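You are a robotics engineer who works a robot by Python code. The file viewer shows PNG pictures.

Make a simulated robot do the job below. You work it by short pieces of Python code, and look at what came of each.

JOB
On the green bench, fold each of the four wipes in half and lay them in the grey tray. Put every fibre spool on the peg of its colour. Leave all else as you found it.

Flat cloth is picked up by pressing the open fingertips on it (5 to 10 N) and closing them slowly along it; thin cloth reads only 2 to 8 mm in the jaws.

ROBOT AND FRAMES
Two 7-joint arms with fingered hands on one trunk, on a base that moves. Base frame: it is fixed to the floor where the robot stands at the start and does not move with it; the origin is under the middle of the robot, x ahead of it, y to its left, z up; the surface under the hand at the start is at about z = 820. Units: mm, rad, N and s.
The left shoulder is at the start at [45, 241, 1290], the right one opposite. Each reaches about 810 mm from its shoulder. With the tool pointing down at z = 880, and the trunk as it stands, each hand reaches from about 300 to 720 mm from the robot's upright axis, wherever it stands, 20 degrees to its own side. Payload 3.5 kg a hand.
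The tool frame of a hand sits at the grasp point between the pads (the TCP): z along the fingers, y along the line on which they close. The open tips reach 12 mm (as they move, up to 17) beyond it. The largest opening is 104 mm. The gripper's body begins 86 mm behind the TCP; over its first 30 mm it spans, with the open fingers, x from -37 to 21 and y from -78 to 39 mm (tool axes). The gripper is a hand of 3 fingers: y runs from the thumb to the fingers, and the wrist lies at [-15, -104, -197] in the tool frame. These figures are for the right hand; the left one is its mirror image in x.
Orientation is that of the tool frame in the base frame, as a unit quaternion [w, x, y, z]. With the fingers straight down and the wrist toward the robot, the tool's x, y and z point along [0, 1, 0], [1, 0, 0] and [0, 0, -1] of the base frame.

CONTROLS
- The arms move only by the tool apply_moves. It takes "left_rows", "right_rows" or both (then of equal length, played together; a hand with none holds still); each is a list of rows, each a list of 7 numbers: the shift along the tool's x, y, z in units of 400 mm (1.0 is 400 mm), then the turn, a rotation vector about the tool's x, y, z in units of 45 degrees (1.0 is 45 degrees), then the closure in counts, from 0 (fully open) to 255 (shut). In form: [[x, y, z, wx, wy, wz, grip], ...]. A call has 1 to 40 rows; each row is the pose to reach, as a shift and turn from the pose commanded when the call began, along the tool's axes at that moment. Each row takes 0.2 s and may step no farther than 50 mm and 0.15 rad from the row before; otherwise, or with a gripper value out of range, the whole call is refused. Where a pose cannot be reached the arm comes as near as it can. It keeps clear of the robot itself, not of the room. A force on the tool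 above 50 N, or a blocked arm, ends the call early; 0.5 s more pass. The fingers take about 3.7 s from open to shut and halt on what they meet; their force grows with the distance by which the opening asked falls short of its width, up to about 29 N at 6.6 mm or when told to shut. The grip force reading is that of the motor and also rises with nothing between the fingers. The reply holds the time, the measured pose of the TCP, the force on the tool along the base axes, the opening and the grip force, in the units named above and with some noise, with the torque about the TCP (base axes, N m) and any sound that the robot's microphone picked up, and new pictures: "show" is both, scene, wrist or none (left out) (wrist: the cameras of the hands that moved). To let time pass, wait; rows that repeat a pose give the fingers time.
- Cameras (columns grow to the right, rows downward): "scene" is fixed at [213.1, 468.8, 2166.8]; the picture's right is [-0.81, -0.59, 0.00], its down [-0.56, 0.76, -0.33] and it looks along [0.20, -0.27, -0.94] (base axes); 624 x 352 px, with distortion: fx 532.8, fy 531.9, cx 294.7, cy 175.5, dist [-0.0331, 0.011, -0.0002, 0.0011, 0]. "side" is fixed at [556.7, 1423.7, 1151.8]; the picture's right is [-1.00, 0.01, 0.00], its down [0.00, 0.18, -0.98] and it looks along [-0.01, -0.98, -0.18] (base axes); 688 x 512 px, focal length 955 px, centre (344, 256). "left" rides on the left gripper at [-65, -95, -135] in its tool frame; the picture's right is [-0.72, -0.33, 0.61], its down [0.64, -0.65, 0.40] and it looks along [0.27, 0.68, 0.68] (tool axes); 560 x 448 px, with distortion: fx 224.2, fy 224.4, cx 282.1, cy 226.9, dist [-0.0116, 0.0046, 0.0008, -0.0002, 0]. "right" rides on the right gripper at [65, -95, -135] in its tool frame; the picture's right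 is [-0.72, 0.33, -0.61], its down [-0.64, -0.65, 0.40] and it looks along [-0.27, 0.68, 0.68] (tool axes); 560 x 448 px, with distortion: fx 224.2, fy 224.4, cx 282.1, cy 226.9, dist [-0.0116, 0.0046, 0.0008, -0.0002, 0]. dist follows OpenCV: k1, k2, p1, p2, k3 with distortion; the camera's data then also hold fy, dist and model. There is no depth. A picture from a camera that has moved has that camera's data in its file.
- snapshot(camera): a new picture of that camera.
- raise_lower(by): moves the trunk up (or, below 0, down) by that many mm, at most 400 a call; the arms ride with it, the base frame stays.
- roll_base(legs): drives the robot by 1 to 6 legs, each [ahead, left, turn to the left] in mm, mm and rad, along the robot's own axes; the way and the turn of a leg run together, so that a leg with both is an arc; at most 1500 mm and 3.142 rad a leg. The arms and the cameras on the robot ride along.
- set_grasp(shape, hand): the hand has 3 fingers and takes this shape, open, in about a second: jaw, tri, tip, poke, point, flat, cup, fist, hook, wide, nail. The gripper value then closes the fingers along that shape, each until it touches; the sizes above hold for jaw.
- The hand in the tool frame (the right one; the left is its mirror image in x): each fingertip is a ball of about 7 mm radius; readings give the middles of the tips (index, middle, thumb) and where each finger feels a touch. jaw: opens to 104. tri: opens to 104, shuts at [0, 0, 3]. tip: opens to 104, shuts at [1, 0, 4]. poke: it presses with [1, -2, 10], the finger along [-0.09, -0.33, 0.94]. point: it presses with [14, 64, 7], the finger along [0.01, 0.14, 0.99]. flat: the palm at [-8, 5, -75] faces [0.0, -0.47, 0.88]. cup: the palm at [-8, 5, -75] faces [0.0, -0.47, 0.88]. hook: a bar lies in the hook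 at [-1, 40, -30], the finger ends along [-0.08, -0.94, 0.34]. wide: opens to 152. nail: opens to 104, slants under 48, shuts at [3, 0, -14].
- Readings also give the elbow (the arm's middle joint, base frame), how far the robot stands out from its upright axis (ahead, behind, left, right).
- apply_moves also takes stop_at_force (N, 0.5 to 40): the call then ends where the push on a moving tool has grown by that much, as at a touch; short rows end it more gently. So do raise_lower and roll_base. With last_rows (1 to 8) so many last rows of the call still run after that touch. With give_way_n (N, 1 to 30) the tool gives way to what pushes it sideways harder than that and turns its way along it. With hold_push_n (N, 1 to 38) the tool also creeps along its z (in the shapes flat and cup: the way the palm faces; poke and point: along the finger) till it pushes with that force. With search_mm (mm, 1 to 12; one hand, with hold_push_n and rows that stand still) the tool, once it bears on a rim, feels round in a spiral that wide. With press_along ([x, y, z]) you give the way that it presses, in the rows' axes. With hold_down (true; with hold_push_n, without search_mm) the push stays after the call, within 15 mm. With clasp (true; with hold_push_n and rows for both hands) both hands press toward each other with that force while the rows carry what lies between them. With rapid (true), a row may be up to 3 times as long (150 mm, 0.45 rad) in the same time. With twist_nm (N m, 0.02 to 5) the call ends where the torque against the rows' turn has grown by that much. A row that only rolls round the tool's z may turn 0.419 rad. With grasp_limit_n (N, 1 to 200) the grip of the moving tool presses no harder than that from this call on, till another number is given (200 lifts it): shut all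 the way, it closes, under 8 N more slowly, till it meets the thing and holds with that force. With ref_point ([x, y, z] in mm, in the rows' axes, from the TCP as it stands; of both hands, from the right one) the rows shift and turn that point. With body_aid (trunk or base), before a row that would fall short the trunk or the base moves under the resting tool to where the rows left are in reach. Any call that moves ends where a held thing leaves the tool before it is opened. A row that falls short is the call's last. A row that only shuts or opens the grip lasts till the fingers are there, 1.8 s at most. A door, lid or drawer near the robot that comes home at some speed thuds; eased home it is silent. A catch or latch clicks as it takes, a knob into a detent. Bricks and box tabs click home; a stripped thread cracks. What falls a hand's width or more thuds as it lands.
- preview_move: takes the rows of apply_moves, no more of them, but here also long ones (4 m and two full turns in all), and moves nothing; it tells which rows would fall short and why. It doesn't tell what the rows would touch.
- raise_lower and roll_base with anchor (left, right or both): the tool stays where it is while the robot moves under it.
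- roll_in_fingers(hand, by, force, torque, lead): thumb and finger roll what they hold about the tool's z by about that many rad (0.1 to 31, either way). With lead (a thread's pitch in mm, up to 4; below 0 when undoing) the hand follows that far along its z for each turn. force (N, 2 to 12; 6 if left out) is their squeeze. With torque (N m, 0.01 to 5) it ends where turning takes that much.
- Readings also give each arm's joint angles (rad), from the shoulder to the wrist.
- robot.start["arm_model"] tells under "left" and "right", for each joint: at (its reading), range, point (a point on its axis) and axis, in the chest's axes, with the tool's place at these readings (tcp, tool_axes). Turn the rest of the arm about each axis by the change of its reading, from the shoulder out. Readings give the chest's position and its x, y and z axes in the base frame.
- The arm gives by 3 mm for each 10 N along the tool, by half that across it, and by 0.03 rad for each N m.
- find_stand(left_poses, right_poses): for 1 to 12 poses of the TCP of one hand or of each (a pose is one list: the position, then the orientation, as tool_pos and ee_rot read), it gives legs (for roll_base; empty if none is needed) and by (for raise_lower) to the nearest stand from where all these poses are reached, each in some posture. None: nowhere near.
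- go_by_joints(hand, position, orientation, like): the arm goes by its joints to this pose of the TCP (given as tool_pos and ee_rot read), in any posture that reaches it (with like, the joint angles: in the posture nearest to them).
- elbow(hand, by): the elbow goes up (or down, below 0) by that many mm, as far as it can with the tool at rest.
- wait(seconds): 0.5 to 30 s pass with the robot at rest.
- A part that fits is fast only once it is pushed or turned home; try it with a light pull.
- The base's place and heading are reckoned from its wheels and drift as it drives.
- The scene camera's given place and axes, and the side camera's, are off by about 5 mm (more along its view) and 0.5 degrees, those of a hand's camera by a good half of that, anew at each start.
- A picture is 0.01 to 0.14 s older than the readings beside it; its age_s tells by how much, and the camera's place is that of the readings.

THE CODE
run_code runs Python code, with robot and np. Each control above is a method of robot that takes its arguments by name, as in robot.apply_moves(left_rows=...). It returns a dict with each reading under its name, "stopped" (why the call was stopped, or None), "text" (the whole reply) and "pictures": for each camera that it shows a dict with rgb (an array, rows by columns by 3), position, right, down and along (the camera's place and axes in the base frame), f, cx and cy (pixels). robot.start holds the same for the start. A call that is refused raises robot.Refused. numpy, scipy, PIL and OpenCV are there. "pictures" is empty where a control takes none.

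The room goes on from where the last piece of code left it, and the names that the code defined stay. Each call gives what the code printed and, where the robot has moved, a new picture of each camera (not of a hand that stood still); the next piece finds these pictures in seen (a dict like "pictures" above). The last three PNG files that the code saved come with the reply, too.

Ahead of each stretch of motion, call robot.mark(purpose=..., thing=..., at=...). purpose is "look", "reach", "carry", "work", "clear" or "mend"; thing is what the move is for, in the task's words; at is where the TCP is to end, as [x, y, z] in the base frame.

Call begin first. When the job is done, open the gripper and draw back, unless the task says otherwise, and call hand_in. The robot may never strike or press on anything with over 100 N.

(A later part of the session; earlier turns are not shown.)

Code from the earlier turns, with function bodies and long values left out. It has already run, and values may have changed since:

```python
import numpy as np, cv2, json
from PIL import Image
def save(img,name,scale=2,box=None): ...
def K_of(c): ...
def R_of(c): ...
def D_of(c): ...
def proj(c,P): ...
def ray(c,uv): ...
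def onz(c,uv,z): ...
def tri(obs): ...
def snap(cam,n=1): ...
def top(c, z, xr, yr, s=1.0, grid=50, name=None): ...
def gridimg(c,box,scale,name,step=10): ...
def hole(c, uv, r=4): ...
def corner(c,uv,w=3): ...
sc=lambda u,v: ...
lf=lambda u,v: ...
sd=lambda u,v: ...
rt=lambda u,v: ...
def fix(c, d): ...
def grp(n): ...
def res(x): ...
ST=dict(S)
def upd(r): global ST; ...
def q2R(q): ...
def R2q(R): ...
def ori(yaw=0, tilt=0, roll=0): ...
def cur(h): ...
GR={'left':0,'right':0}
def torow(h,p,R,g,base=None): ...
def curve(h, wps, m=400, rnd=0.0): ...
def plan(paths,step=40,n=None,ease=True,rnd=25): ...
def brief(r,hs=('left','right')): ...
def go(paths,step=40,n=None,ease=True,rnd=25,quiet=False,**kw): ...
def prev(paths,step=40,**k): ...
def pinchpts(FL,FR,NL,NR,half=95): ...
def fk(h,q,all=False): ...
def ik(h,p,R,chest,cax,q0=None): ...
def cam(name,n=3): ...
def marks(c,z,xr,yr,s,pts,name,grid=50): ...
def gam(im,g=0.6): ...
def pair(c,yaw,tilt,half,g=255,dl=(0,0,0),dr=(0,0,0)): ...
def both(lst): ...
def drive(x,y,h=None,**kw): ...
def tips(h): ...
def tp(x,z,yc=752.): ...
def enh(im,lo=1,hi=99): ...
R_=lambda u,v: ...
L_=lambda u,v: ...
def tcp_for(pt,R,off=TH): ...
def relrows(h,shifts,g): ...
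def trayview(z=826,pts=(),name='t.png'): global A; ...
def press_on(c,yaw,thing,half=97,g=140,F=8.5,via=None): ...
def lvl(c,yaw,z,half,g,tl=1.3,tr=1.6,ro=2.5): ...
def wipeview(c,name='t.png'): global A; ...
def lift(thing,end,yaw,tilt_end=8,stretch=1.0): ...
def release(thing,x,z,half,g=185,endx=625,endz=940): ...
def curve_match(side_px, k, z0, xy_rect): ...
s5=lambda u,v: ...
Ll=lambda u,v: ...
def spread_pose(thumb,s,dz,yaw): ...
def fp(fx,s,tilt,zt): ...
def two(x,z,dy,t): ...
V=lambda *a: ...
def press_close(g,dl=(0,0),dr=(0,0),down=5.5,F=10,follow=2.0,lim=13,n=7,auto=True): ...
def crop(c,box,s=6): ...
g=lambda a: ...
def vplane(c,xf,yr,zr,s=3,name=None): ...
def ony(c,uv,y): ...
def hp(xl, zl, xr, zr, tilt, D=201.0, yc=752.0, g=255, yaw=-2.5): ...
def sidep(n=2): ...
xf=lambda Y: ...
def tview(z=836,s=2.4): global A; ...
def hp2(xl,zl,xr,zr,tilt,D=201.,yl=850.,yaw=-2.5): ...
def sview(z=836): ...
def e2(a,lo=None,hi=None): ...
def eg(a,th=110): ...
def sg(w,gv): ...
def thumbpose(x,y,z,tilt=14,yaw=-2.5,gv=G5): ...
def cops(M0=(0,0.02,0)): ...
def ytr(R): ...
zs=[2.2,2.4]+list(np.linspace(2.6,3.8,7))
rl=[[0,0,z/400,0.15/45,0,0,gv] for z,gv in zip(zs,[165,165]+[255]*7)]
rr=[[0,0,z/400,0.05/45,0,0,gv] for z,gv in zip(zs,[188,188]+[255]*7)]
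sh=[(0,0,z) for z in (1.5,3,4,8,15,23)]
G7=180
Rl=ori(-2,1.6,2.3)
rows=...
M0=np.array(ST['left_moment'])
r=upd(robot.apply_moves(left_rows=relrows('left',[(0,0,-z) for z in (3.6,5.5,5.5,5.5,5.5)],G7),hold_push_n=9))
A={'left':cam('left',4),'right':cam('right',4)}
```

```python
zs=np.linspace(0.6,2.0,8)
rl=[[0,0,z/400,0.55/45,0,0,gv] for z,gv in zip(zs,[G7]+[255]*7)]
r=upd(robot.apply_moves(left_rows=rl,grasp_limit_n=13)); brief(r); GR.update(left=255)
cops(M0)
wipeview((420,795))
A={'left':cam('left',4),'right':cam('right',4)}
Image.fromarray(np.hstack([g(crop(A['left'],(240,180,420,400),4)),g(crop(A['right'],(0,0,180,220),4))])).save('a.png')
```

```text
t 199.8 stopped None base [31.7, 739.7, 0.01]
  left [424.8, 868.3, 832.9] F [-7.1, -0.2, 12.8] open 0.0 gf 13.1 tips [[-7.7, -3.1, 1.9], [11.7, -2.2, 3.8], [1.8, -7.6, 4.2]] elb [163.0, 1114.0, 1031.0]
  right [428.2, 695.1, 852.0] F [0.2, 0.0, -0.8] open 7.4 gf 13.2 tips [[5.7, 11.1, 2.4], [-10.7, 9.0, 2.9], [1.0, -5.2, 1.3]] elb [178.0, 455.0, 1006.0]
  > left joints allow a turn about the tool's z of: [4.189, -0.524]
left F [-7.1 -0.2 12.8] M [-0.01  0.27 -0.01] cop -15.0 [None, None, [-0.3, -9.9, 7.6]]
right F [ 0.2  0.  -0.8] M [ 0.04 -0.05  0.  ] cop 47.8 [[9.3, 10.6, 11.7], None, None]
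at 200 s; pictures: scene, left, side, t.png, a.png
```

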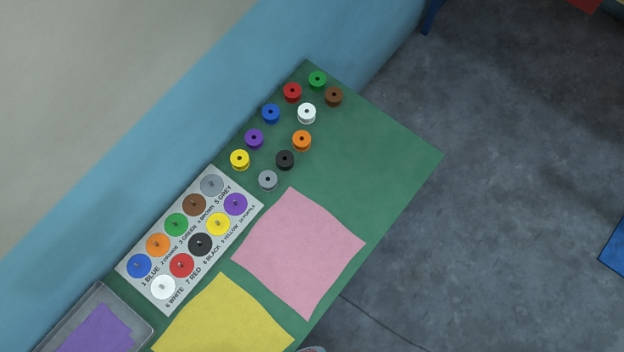

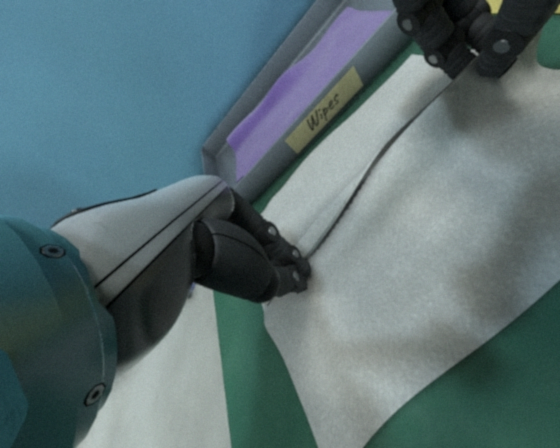

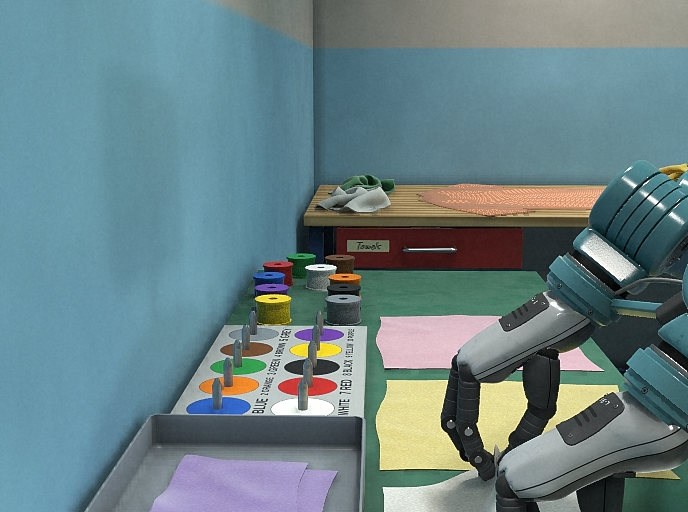

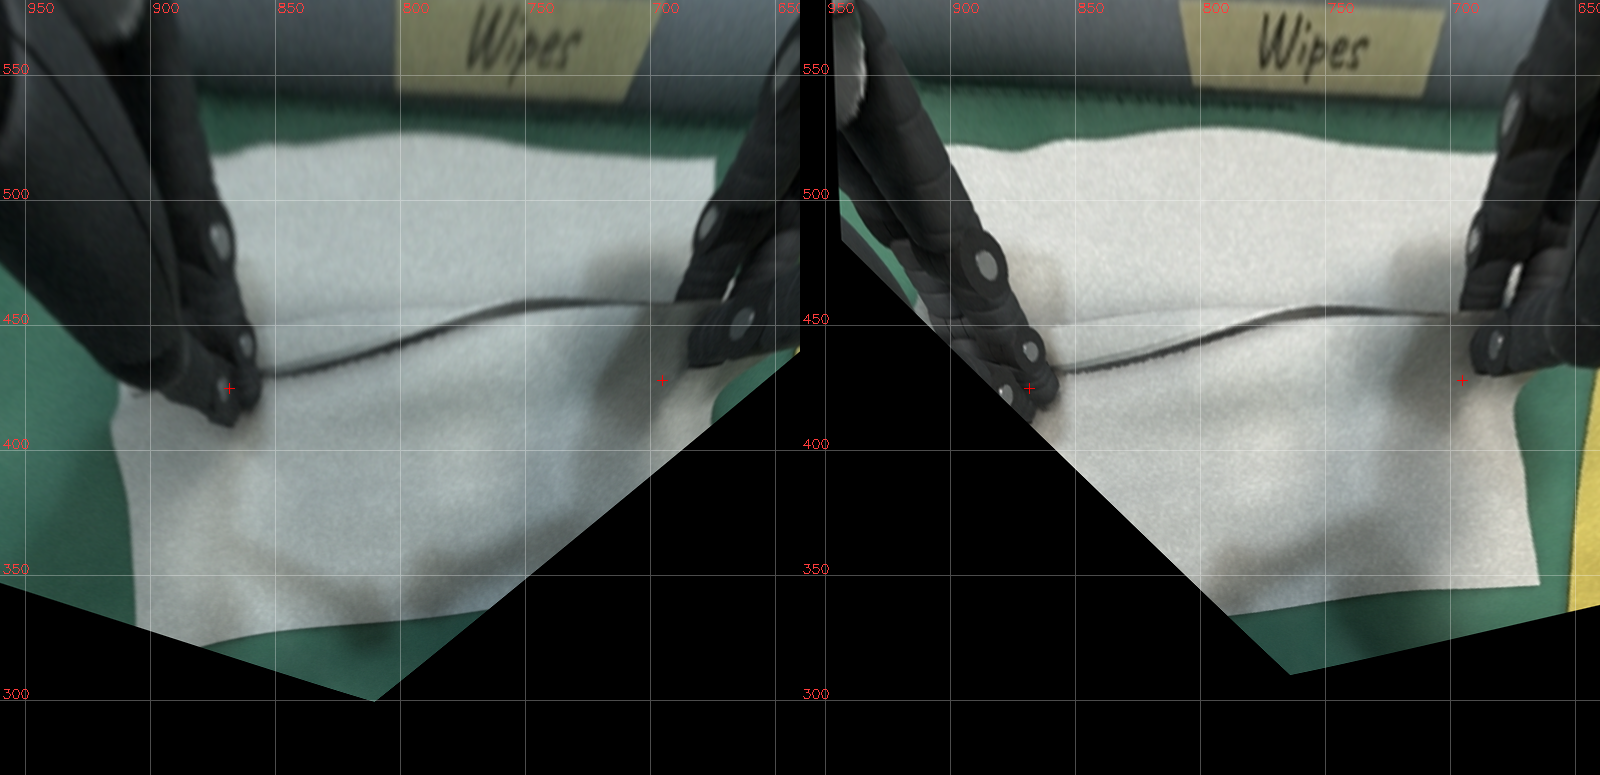

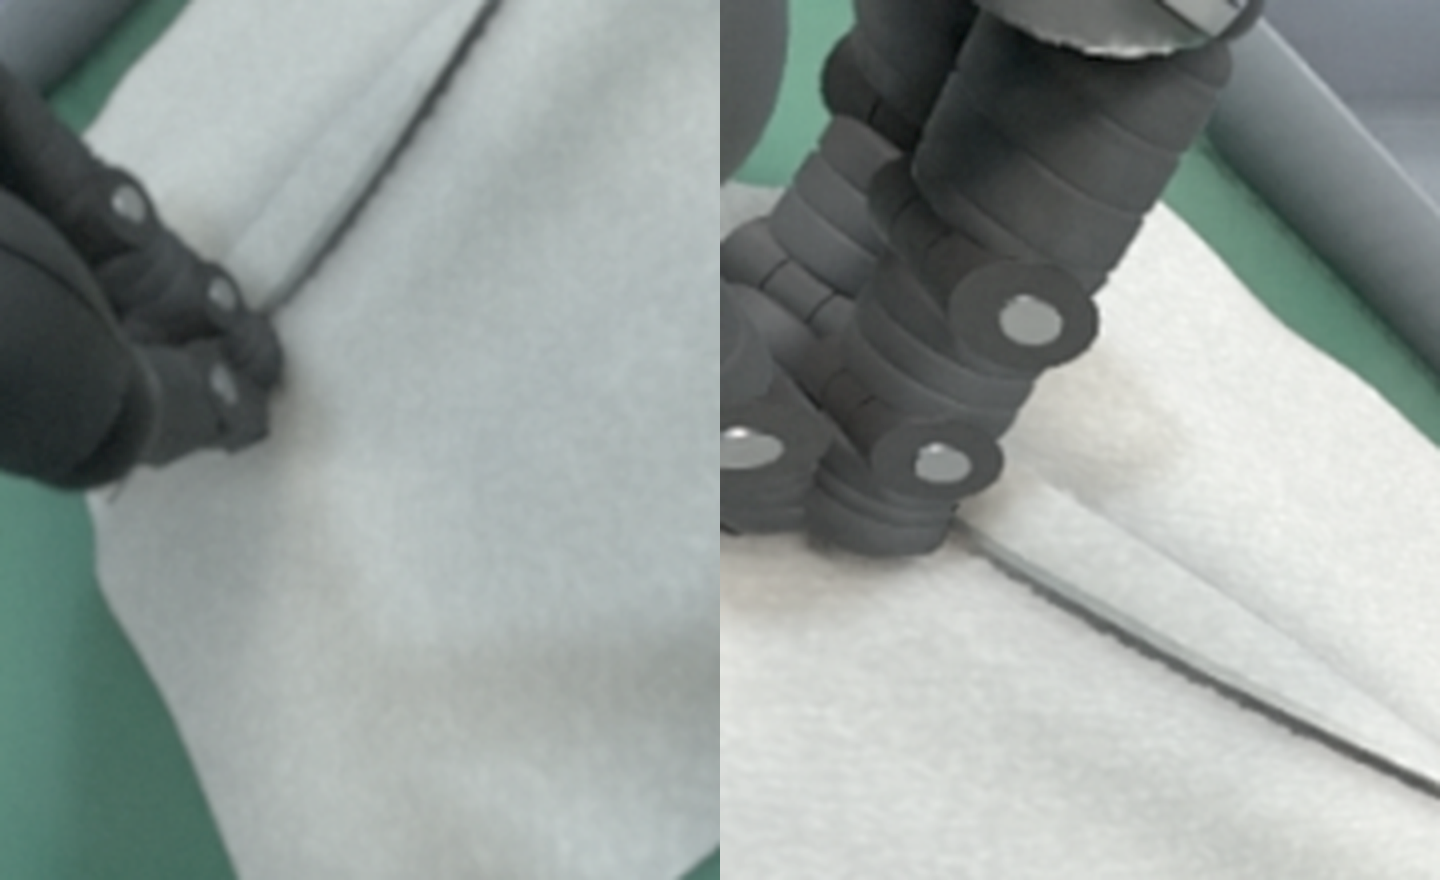

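```python
robot.mark(purpose='mend',thing='white wipe',at=[434.,880.,832.5])
G8=112
rl=relrows('left',[(0,0,4),(0,2,12),(3,6,16),(6,10,16),(7,12,15),(7,12,14),(7,12,13),(7,12,12)],G8); rl[0][6]=240
rr=relrows('right',[(0,0,-z) for z in (0,0,1,3,6,9,12,13.5)],255)
r=upd(robot.apply_moves(left_rows=rl,right_rows=rr)); brief(r); GR['left']=G8
print([ytr(cur(h)[1]) for h in('left','right')])
r=go({'left':[(np.array([434.5,881,838.]),ori(-2,0.6,2.3),G8)],'right':[(np.array([429,695,838.]),ori(-2,1.5,-2.3),255)]},n=1,quiet=True)
M0={h:np.array(ST[h+'_moment']) for h in('left','right')}
sh=[(0,0,-z) for z in (3.6,5.5,5.5,5.5)]
r=upd(robot.apply_moves(left_rows=relrows('left',sh,G8),right_rows=relrows('right',sh,255),hold_push_n=8)); brief(r)
cops((0,-0.01,0)); print(tips('left').round(1),tips('right').round(1))
```

```text
t 201.9 stopped None base [31.7, 739.7, 0.01]
  left [433.8, 881.6, 841.1] F [0.6, -0.7, 2.4] open 58.8 gf 0.1 tips [[-5.9, 37.3, 3.0], [11.0, 36.3, 3.2], [0.0, -36.4, 1.9]] elb [164.0, 1122.0, 1036.0]
  right [429.0, 695.6, 838.4] F [0.2, 0.5, 1.2] open 7.4 gf 13.5 tips [[5.7, 11.1, 2.4], [-10.7, 9.0, 2.9], [1.0, -5.2, 1.3]] elb [175.0, 456.0, 1005.0]
  > left joints allow a turn about the tool's z of: [4.189, -1.396]
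  > right joints allow a turn about the tool's z of: [0.698, -4.189]
[array([-2.22,  1.34,  2.22]), array([-2.25,  0.93, -2.17])]
t 203.9 stopped None base [31.7, 739.7, 0.01]
  left [435.2, 881.3, 833.1] F [-1.1, 0.4, 9.1] open 57.7 gf 0.0 tips [[-6.5, 35.1, 3.8], [11.1, 35.6, 3.7], [0.0, -36.4, 1.9]] elb [164.0, 1119.0, 1034.0]
  right [429.6, 695.2, 832.2] F [-1.2, 0.2, 8.8] open 8.0 gf 12.5 tips [[5.7, 11.1, 2.4], [-10.7, 9.0, 2.9], [1.0, -5.2, 1.3]] elb [172.0, 455.0, 1004.0]
  > left joints allow a turn about the tool's z of: [4.014, -1.396]
  > right joints allow a turn about the tool's z of: [0.698, -4.189]
left F [-1.1  0.4  9.1] M [-0.04 -0.2  -0.03] cop 23.3 [None, None, [-0.3, -9.9, 7.6]]
right F [-1.2  0.2  8.8] M [-0.01  0.03 -0.03] cop -1.9 [[9.3, 10.6, 11.7], None, None]
[[470.2 873.8 829.7]
 [471.2 891.4 830.5]
 [398.9 882.5 830.5]] [[441.  700.3 830. ]
 [438.2 684.  830. ]
 [424.5 696.4 830.7]]
at 204 s; pictures: scene, right, left, side
```

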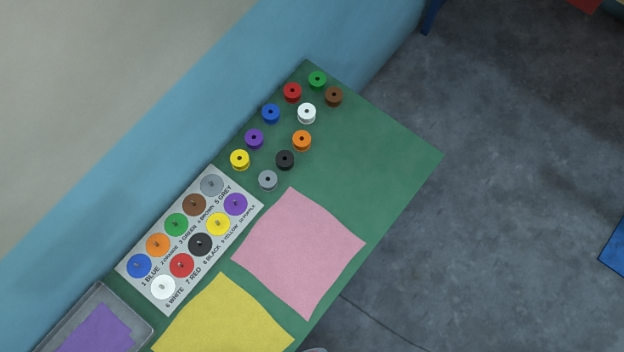

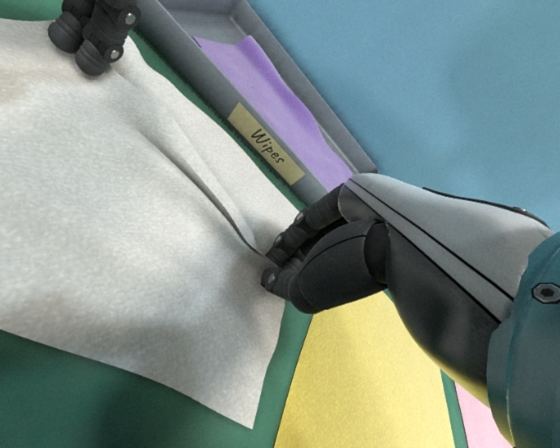

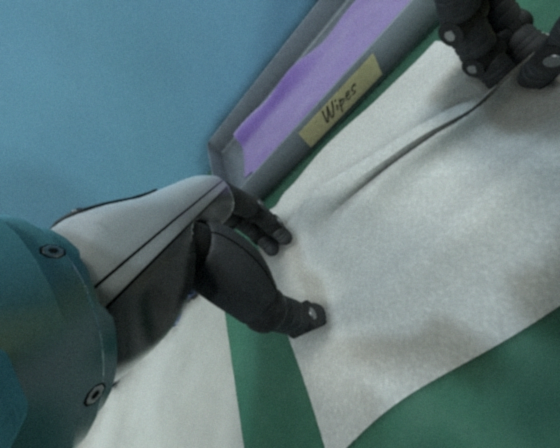

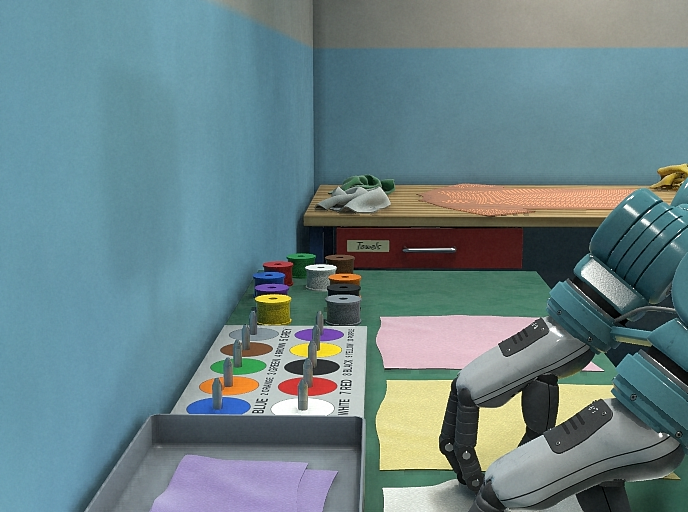

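```python
wipeview((420,795))
A={'left':cam('left',6),'right':cam('right',6)}
Image.fromarray(np.hstack([eg(crop(A['left'],(260,0,560,448),2),70),eg(crop(A['right'],(0,0,300,448),2))])).save('a.png')
```

```text
at 204 s; pictures: t.png, a.png
```

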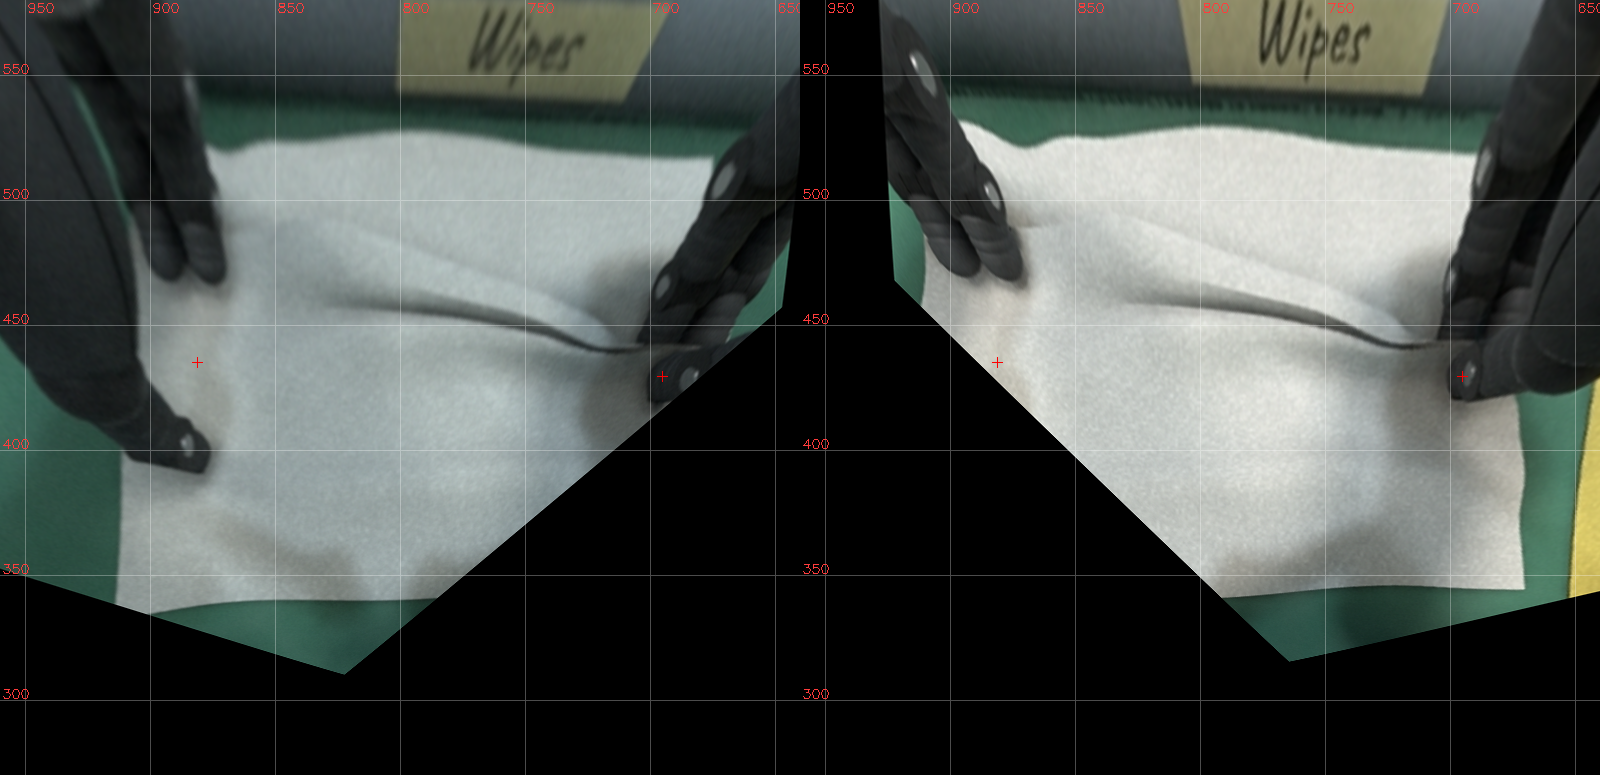

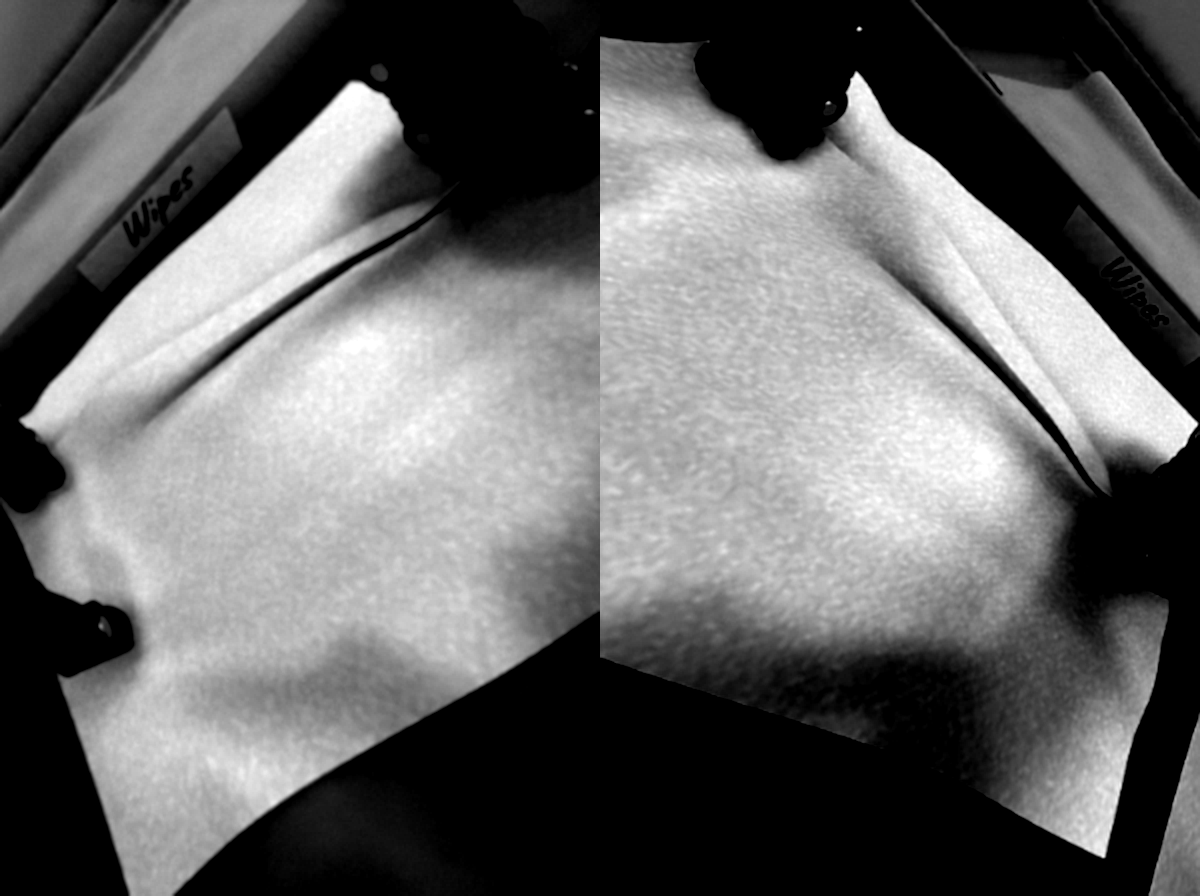

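```python
robot.mark(purpose='mend',thing='white wipe',at=[481.,884.,832.5])
G9=136
rl=relrows('left',[(0,0,6),(0,0,20),(14,1,27),(34,2,27),(45,3,22),(45.5,3,14),(45.5,3,9)],G9); rl[0][6]=G8; rl[1][6]=G8
r=upd(robot.apply_moves(left_rows=rl)); GR['left']=G9; print(ST['left_tool_pos'],ST['left_contact_force'],ytr(cur('left')[1]))
r=go({'left':[(np.array([481,884,838.]),ori(-2,0.8,2.3),G9)]},n=1,quiet=True)
r=upd(robot.apply_moves(left_rows=relrows('left',[(0,0,-z) for z in (3.6,5.5,5.5,5.5)],G9),hold_push_n=8)); brief(r)
cops((0,-0.01,0)); print(tips('left').round(1),tips('right').round(1))
wipeview((420,795))
```

```text
[479.6, 884.4, 837.5] [0.0, -0.1, 0.2] [-1.79  0.21  2.35]
t 207.2 stopped None base [31.7, 739.7, 0.01]
  left [482.2, 883.9, 832.3] F [-1.0, 0.7, 8.3] open 48.8 gf 0.0 tips [[-6.3, 31.2, 4.2], [10.6, 31.2, 4.0], [1.4, -33.7, 3.1]] elb [190.0, 1104.0, 1037.0]
  right [429.3, 695.2, 832.3] F [0.0, 0.2, 8.2] open 8.0 gf 13.4 tips [[5.7, 11.1, 2.4], [-10.7, 9.0, 2.9], [1.0, -5.2, 1.3]] elb [171.0, 455.0, 1004.0]
  > left joints allow a turn about the tool's z of: [3.491, -1.92]
left F [-1.   0.7  8.3] M [ 0.01  0.21 -0.02] cop -24.0 [None, None, [-2.8, -36.8, 11.6]]
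right F [0.  0.2 8.2] M [-0.04  0.04 -0.03] cop -4.9 [[9.3, 10.6, 11.7], None, None]
[[513.3 876.8 828.3]
 [513.8 893.7 829.2]
 [448.6 886.5 828.8]] [[440.7 700.3 830.1]
 [437.9 684.  830.1]
 [424.2 696.4 830.8]]
at 207 s; pictures: scene, left, side, t.png
```

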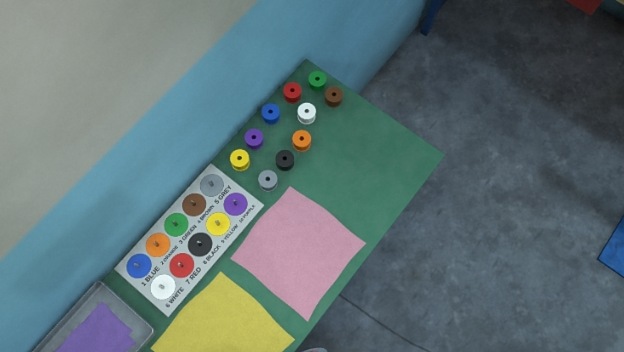

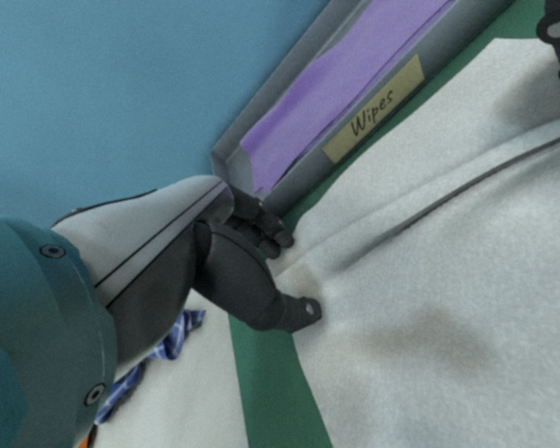

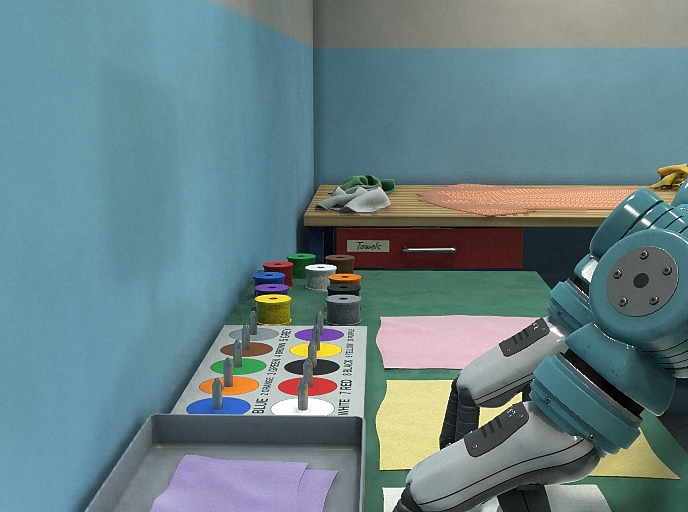

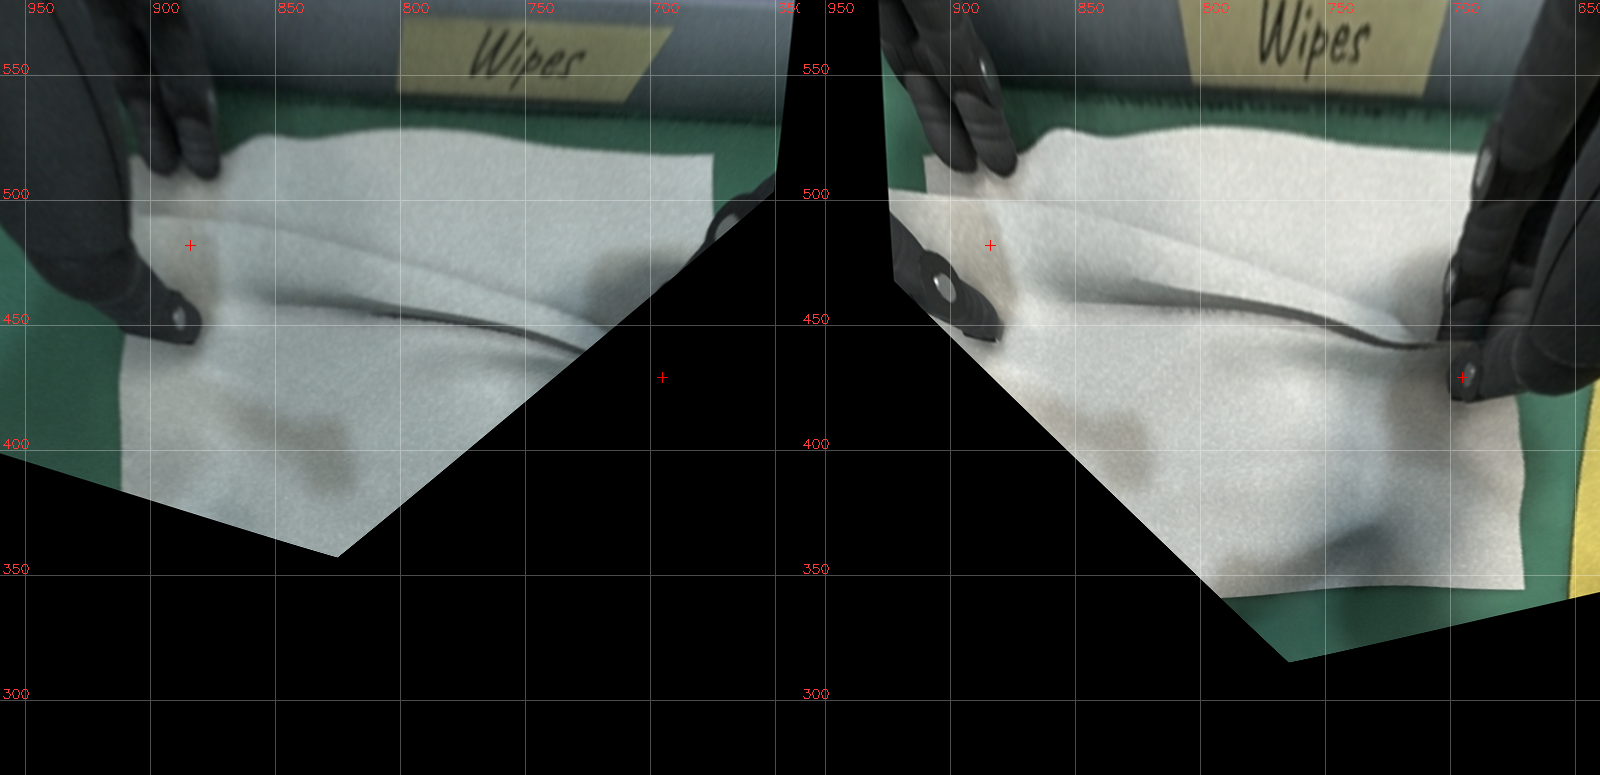

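```python
robot.mark(purpose='mend',thing='white wipe',at=[424.,790.,832.5])
n=14; t=np.arange(1,n+1)/n
print([ytr(cur(h)[1]) for h in('left','right')])
rl=[[0,-28*a/400,0,0.25/45,0,0,float(G9*(1-a))] for a in t]
rr=[[0,-37*a/400,0,0.9*a/45,0,0,float(250+(74-250)*a)] for a in t]
r=upd(robot.apply_moves(left_rows=rl,right_rows=rr,hold_push_n=7)); brief(r); GR.update(left=0,right=74)
cops((0,-0.01,0)); print(tips('left').round(1),tips('right').round(1))
wipeview((410,795))
```

```text
[array([-1.8 ,  0.86,  2.2 ]), array([-2.32,  1.91, -2.15])]
t 210.5 stopped None base [31.7, 739.7, 0.01]
  left [453.4, 884.9, 829.8] F [-2.7, 0.5, 5.5] open 93.2 gf 0.1 tips [[-5.9, 58.5, 1.5], [11.4, 62.3, 3.1], [0.2, -62.9, -0.3]] elb [169.0, 1113.0, 1033.0]
  right [394.6, 696.0, 832.3] F [4.3, 0.1, 4.6] open 75.5 gf 0.0 tips [[6.2, 42.8, 3.7], [-10.9, 42.4, 3.4], [0.1, -48.6, 1.9]] elb [151.0, 451.0, 998.0]
  > left joints allow a turn about the tool's z of: [3.84, -1.571]
  > right joints allow a turn about the tool's z of: [0.698, -4.363]
left F [-2.7  0.5  5.5] M [ 0.01 -0.22  0.01] cop 45.4 [None, None, [-2.8, -36.8, 11.6]]
right F [4.3 0.1 4.6] M [-0.02  0.21  0.  ] cop -55.9 [[9.3, 10.6, 11.7], None, None]
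[[511.7 877.4 829.4]
 [516.  894.6 828.5]
 [390.5 886.9 828.7]] [[437.7 700.2 828.9]
 [436.5 683.2 829.9]
 [346.1 698.1 829.7]]
at 211 s; pictures: scene, right, left, side, t.png
```

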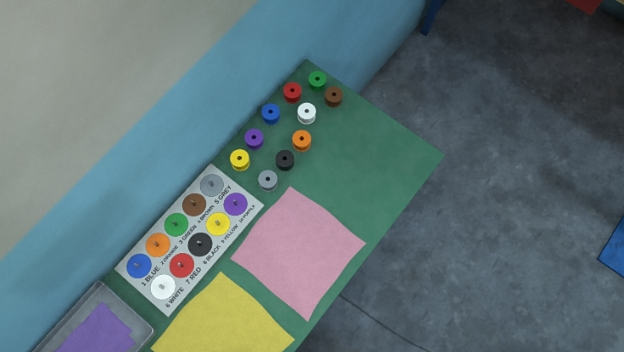

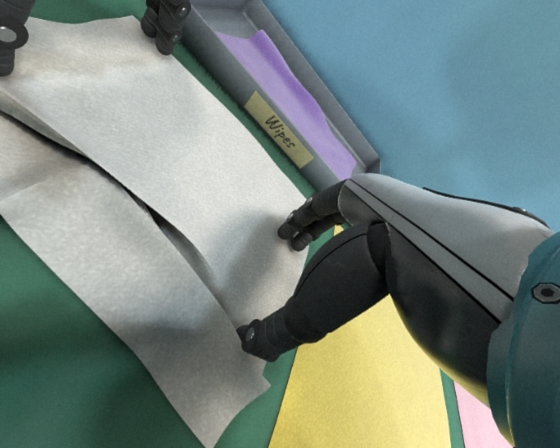

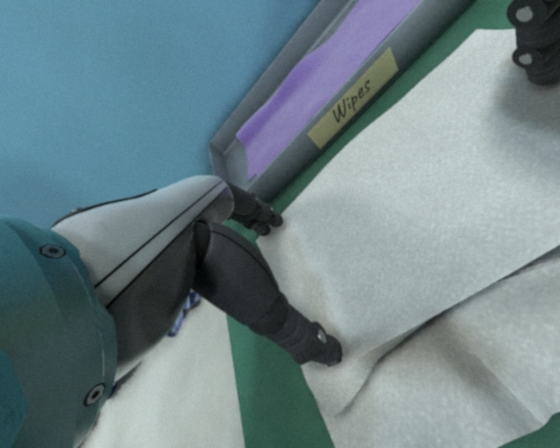

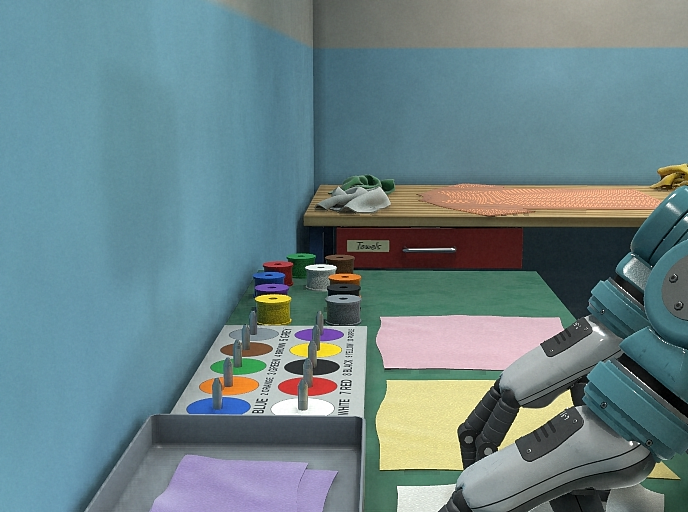

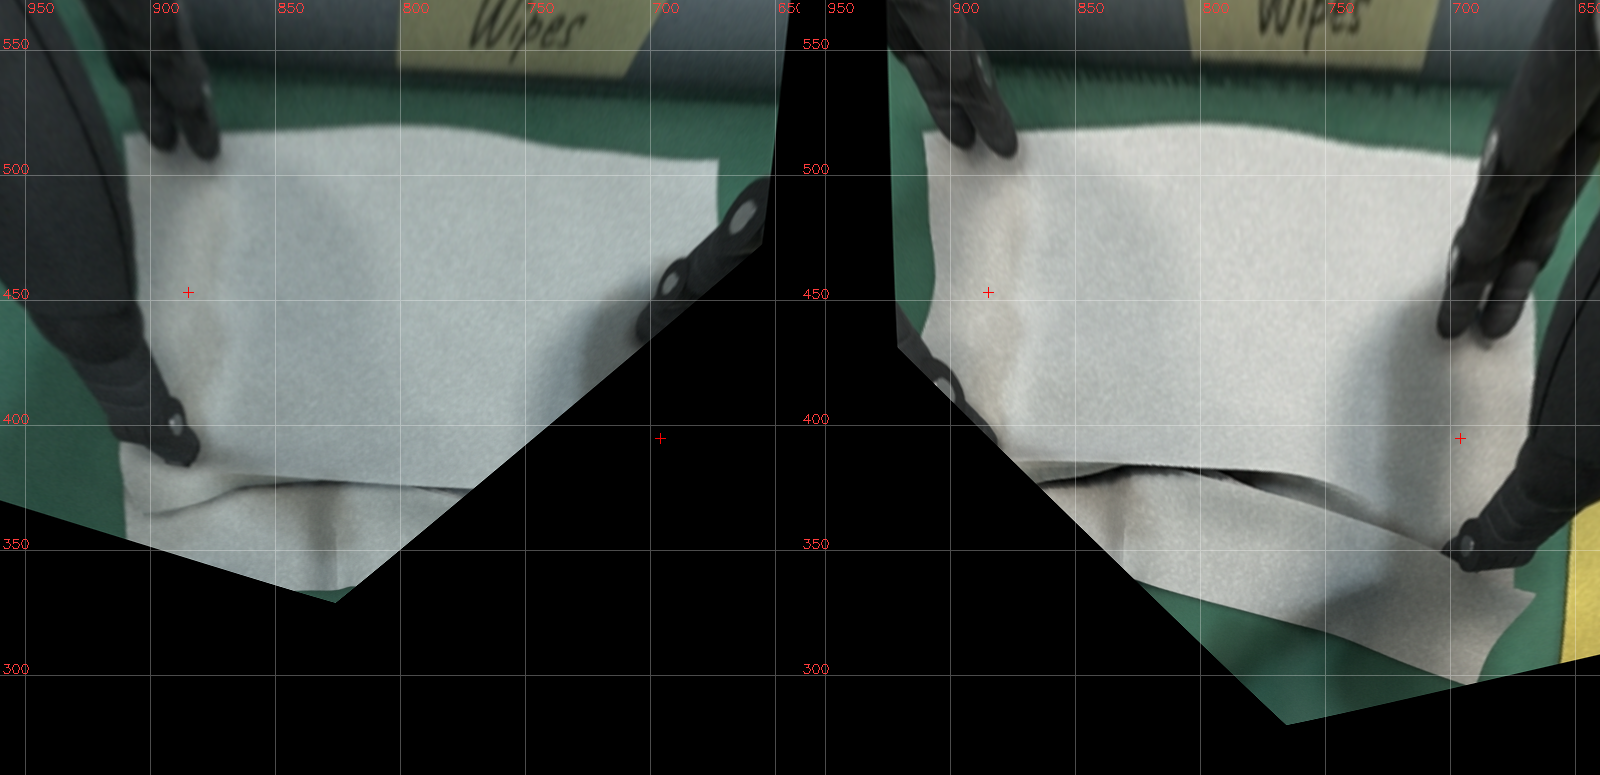

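```python
robot.mark(purpose='mend',thing='white wipe',at=[365.,795.,832.5])
pL,RL_=cur('left'); pR,RR_=cur('right')
paths={'left':[(pL+[1,0,30],RL_,30),(np.array([385,884,864.]),ori(-2,0.8,2.3),136)],
       'right':[(pR+[-2,0,28],RR_,74),(np.array([355,705,864.]),ori(-2,0.5,-2.3),90)]}
r=go(paths,n=10,rnd=12)
wipeview((400,795))
print([ytr(cur(h)[1]) for h in('left','right')])
```

```text
t 213.5 stopped None base [31.7, 739.7, 0.01]
  left [385.1, 884.9, 862.4] F [0.1, -0.3, 0.0] open 49.4 gf 0.1 tips [[-6.5, 30.3, 3.9], [10.9, 31.0, 4.4], [0.4, -33.2, 2.3]] elb [137.0, 1135.0, 1036.0]
  right [352.8, 705.2, 861.0] F [0.4, 0.1, 0.1] open 68.2 gf 0.2 tips [[5.1, 40.7, 3.4], [-10.7, 40.4, 3.8], [0.2, -41.8, 3.0]] elb [131.0, 454.0, 994.0]
  > left joints allow a turn about the tool's z of: [4.538, -1.222]
  > right joints allow a turn about the tool's z of: [0.524, -4.712]
[array([-2.27,  0.11,  2.43]), array([-1.77,  0.68, -2.1 ])]
at 214 s; pictures: scene, right, left, side, t.png
```

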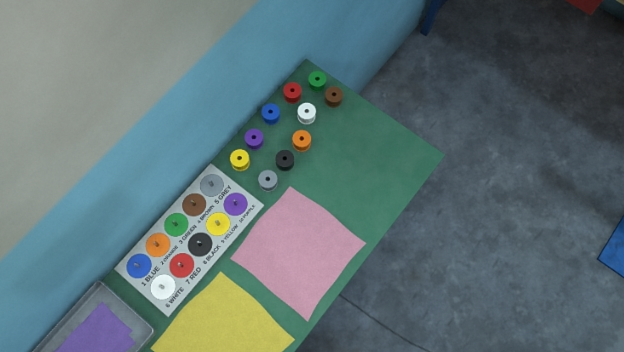

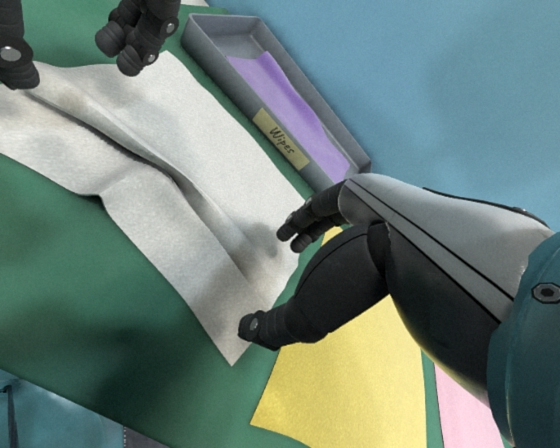

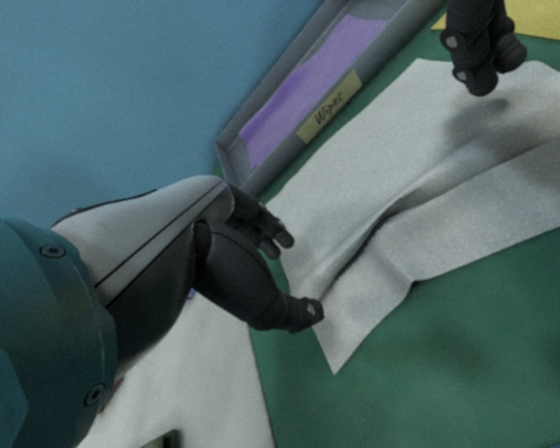

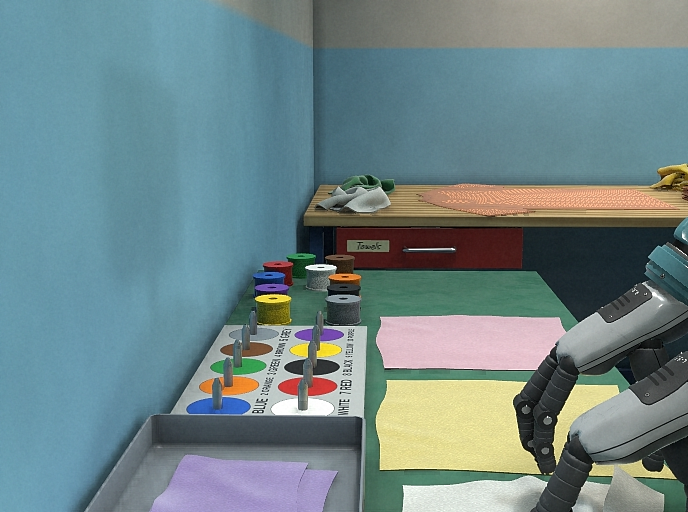

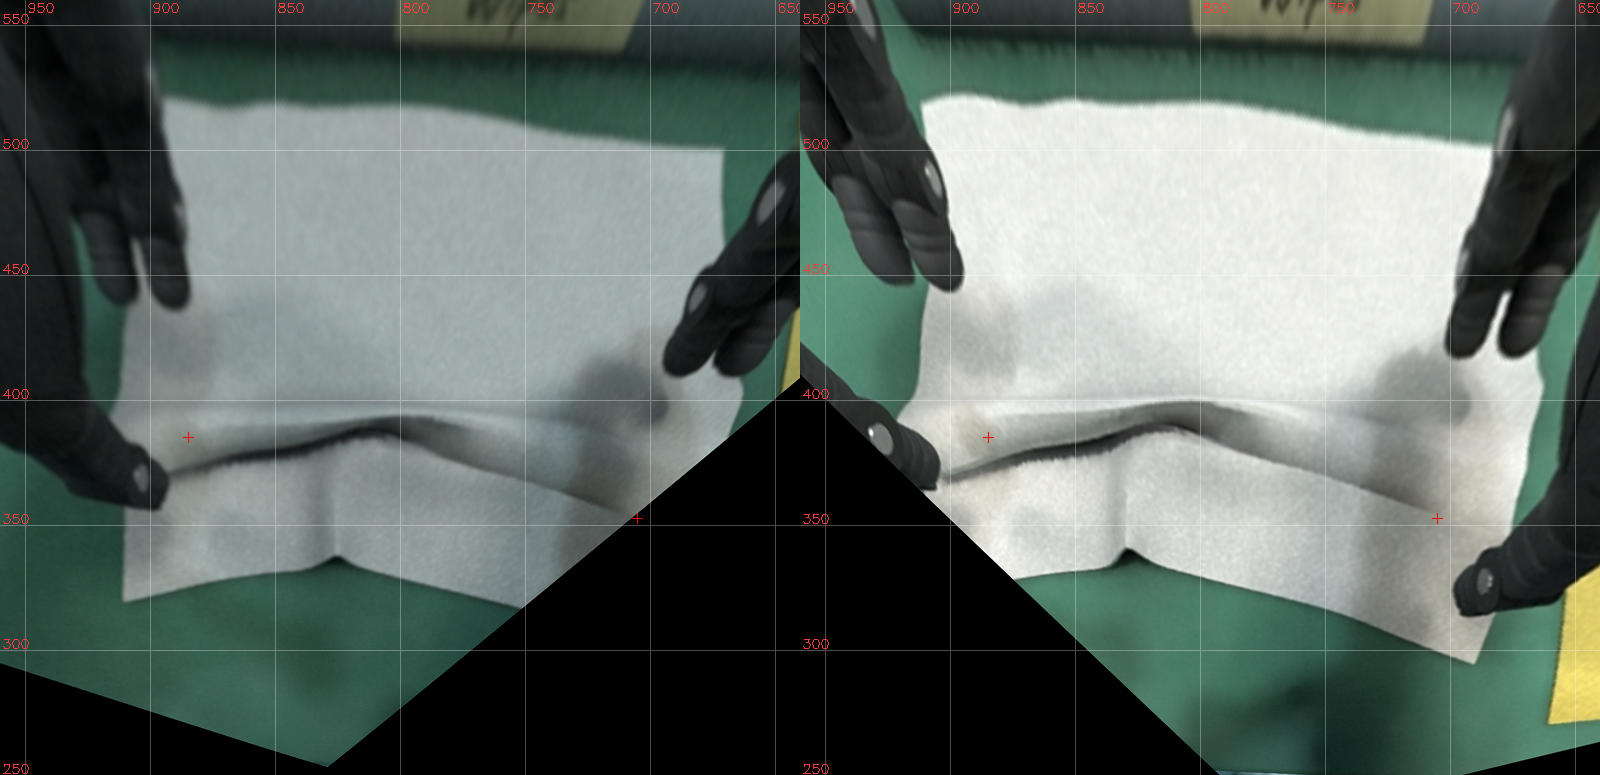

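```python
paths={'left':[(np.array([374,890,838.]),ori(-2,0.9,2.3),117)],'right':[(np.array([356,704,838.]),ori(-2,0.7,-2.3),80)]}
r=go(paths,n=3,ease=False,quiet=True)
sh=[(0,0,-z) for z in (3.6,5.5,5.5)]
r=upd(robot.apply_moves(left_rows=relrows('left',sh,117),right_rows=relrows('right',sh,80),hold_push_n=7)); brief(r); cops((0,-0.01,0))
n=9; t=np.arange(1,n+1)/n
rl=[[0,-25*a/400,0,-0.3*a/45,0,0,float(117*(1-a))] for a in t]
rr=[[-8.5*a/400,-21*a/400,0,-0.3*a/45,0,-8*a/45,float(80*(1-a))] for a in t]
pr=robot.preview_move(left_rows=rl,right_rows=rr); print(pr['text'])
if 'every row' in pr['text']:
    r=upd(robot.apply_moves(left_rows=rl,right_rows=rr,hold_push_n=7)); brief(r); GR.update(left=0,right=0)
    cops((0,-0.01,0))
wipeview((400,795))
```

```text
t 215.7 stopped None base [31.7, 739.7, 0.01]
  left [374.5, 889.2, 832.1] F [-0.6, 0.8, 10.8] open 55.8 gf 0.0 tips [[-6.2, 35.1, 3.3], [11.1, 35.4, 3.8], [1.1, -36.4, 2.8]] elb [120.0, 1138.0, 1034.0]
  right [356.4, 703.5, 832.2] F [-0.3, -0.9, 11.3] open 70.9 gf 0.1 tips [[5.9, 43.4, 4.2], [-10.2, 41.6, 3.7], [-1.1, -44.2, 3.5]] elb [130.0, 450.0, 994.0]
  > left joints allow a turn about the tool's z of: [4.887, -1.396]
  > right joints allow a turn about the tool's z of: [0.524, -4.712]
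left F [-0.6  0.8 10.8] M [ 0.03  0.2  -0.01] cop -17.9 [None, None, [-2.6, -41.6, 11.4]]
right F [-0.3 -0.9 11.3] M [0.02 0.16 0.02] cop -13.9 [[9.6, 45.0, 12.1], None, None]
every row is in reach
left fingertips at the last pose, as now bent (base frame): [[384.0, 884.0, 824.0], [385.0, 901.0, 824.0], [313.0, 893.0, 823.0]]
right fingertips at the last pose, as now bent (base frame): [[377.0, 706.0, 824.0], [377.0, 689.0, 825.0], [291.0, 689.0, 825.0]]
t 218.0 stopped None base [31.7, 739.7, 0.01]
  left [349.1, 890.5, 830.2] F [-1.8, 1.3, 6.4] open 102.0 gf 0.1 tips [[-5.5, 58.7, 3.3], [11.7, 61.0, 3.7], [-0.4, -59.4, 2.0]] elb [101.0, 1144.0, 1035.0]
  right [336.0, 695.6, 830.2] F [0.3, -1.3, 7.1] open 95.5 gf 0.1 tips [[6.0, 56.9, 3.3], [-11.2, 60.8, 3.9], [-0.2, -60.7, 1.5]] elb [119.0, 422.0, 999.0]
  > left joints allow a turn about the tool's z of: [5.061, -1.396]
  > right joints allow a turn about the tool's z of: [0.873, -4.887]
left F [-1.8  1.3  6.4] M [ 0.   -0.2   0.05] cop 34.3 [None, None, [-0.3, -59.2, 8.2]]
right F [ 0.3 -1.3  7.1] M [-0.08 -0.31 -0.1 ] cop 43.2 [None, None, [2.0, -60.1, 8.2]]
at 218 s; pictures: scene, right, left, side, t.png
```

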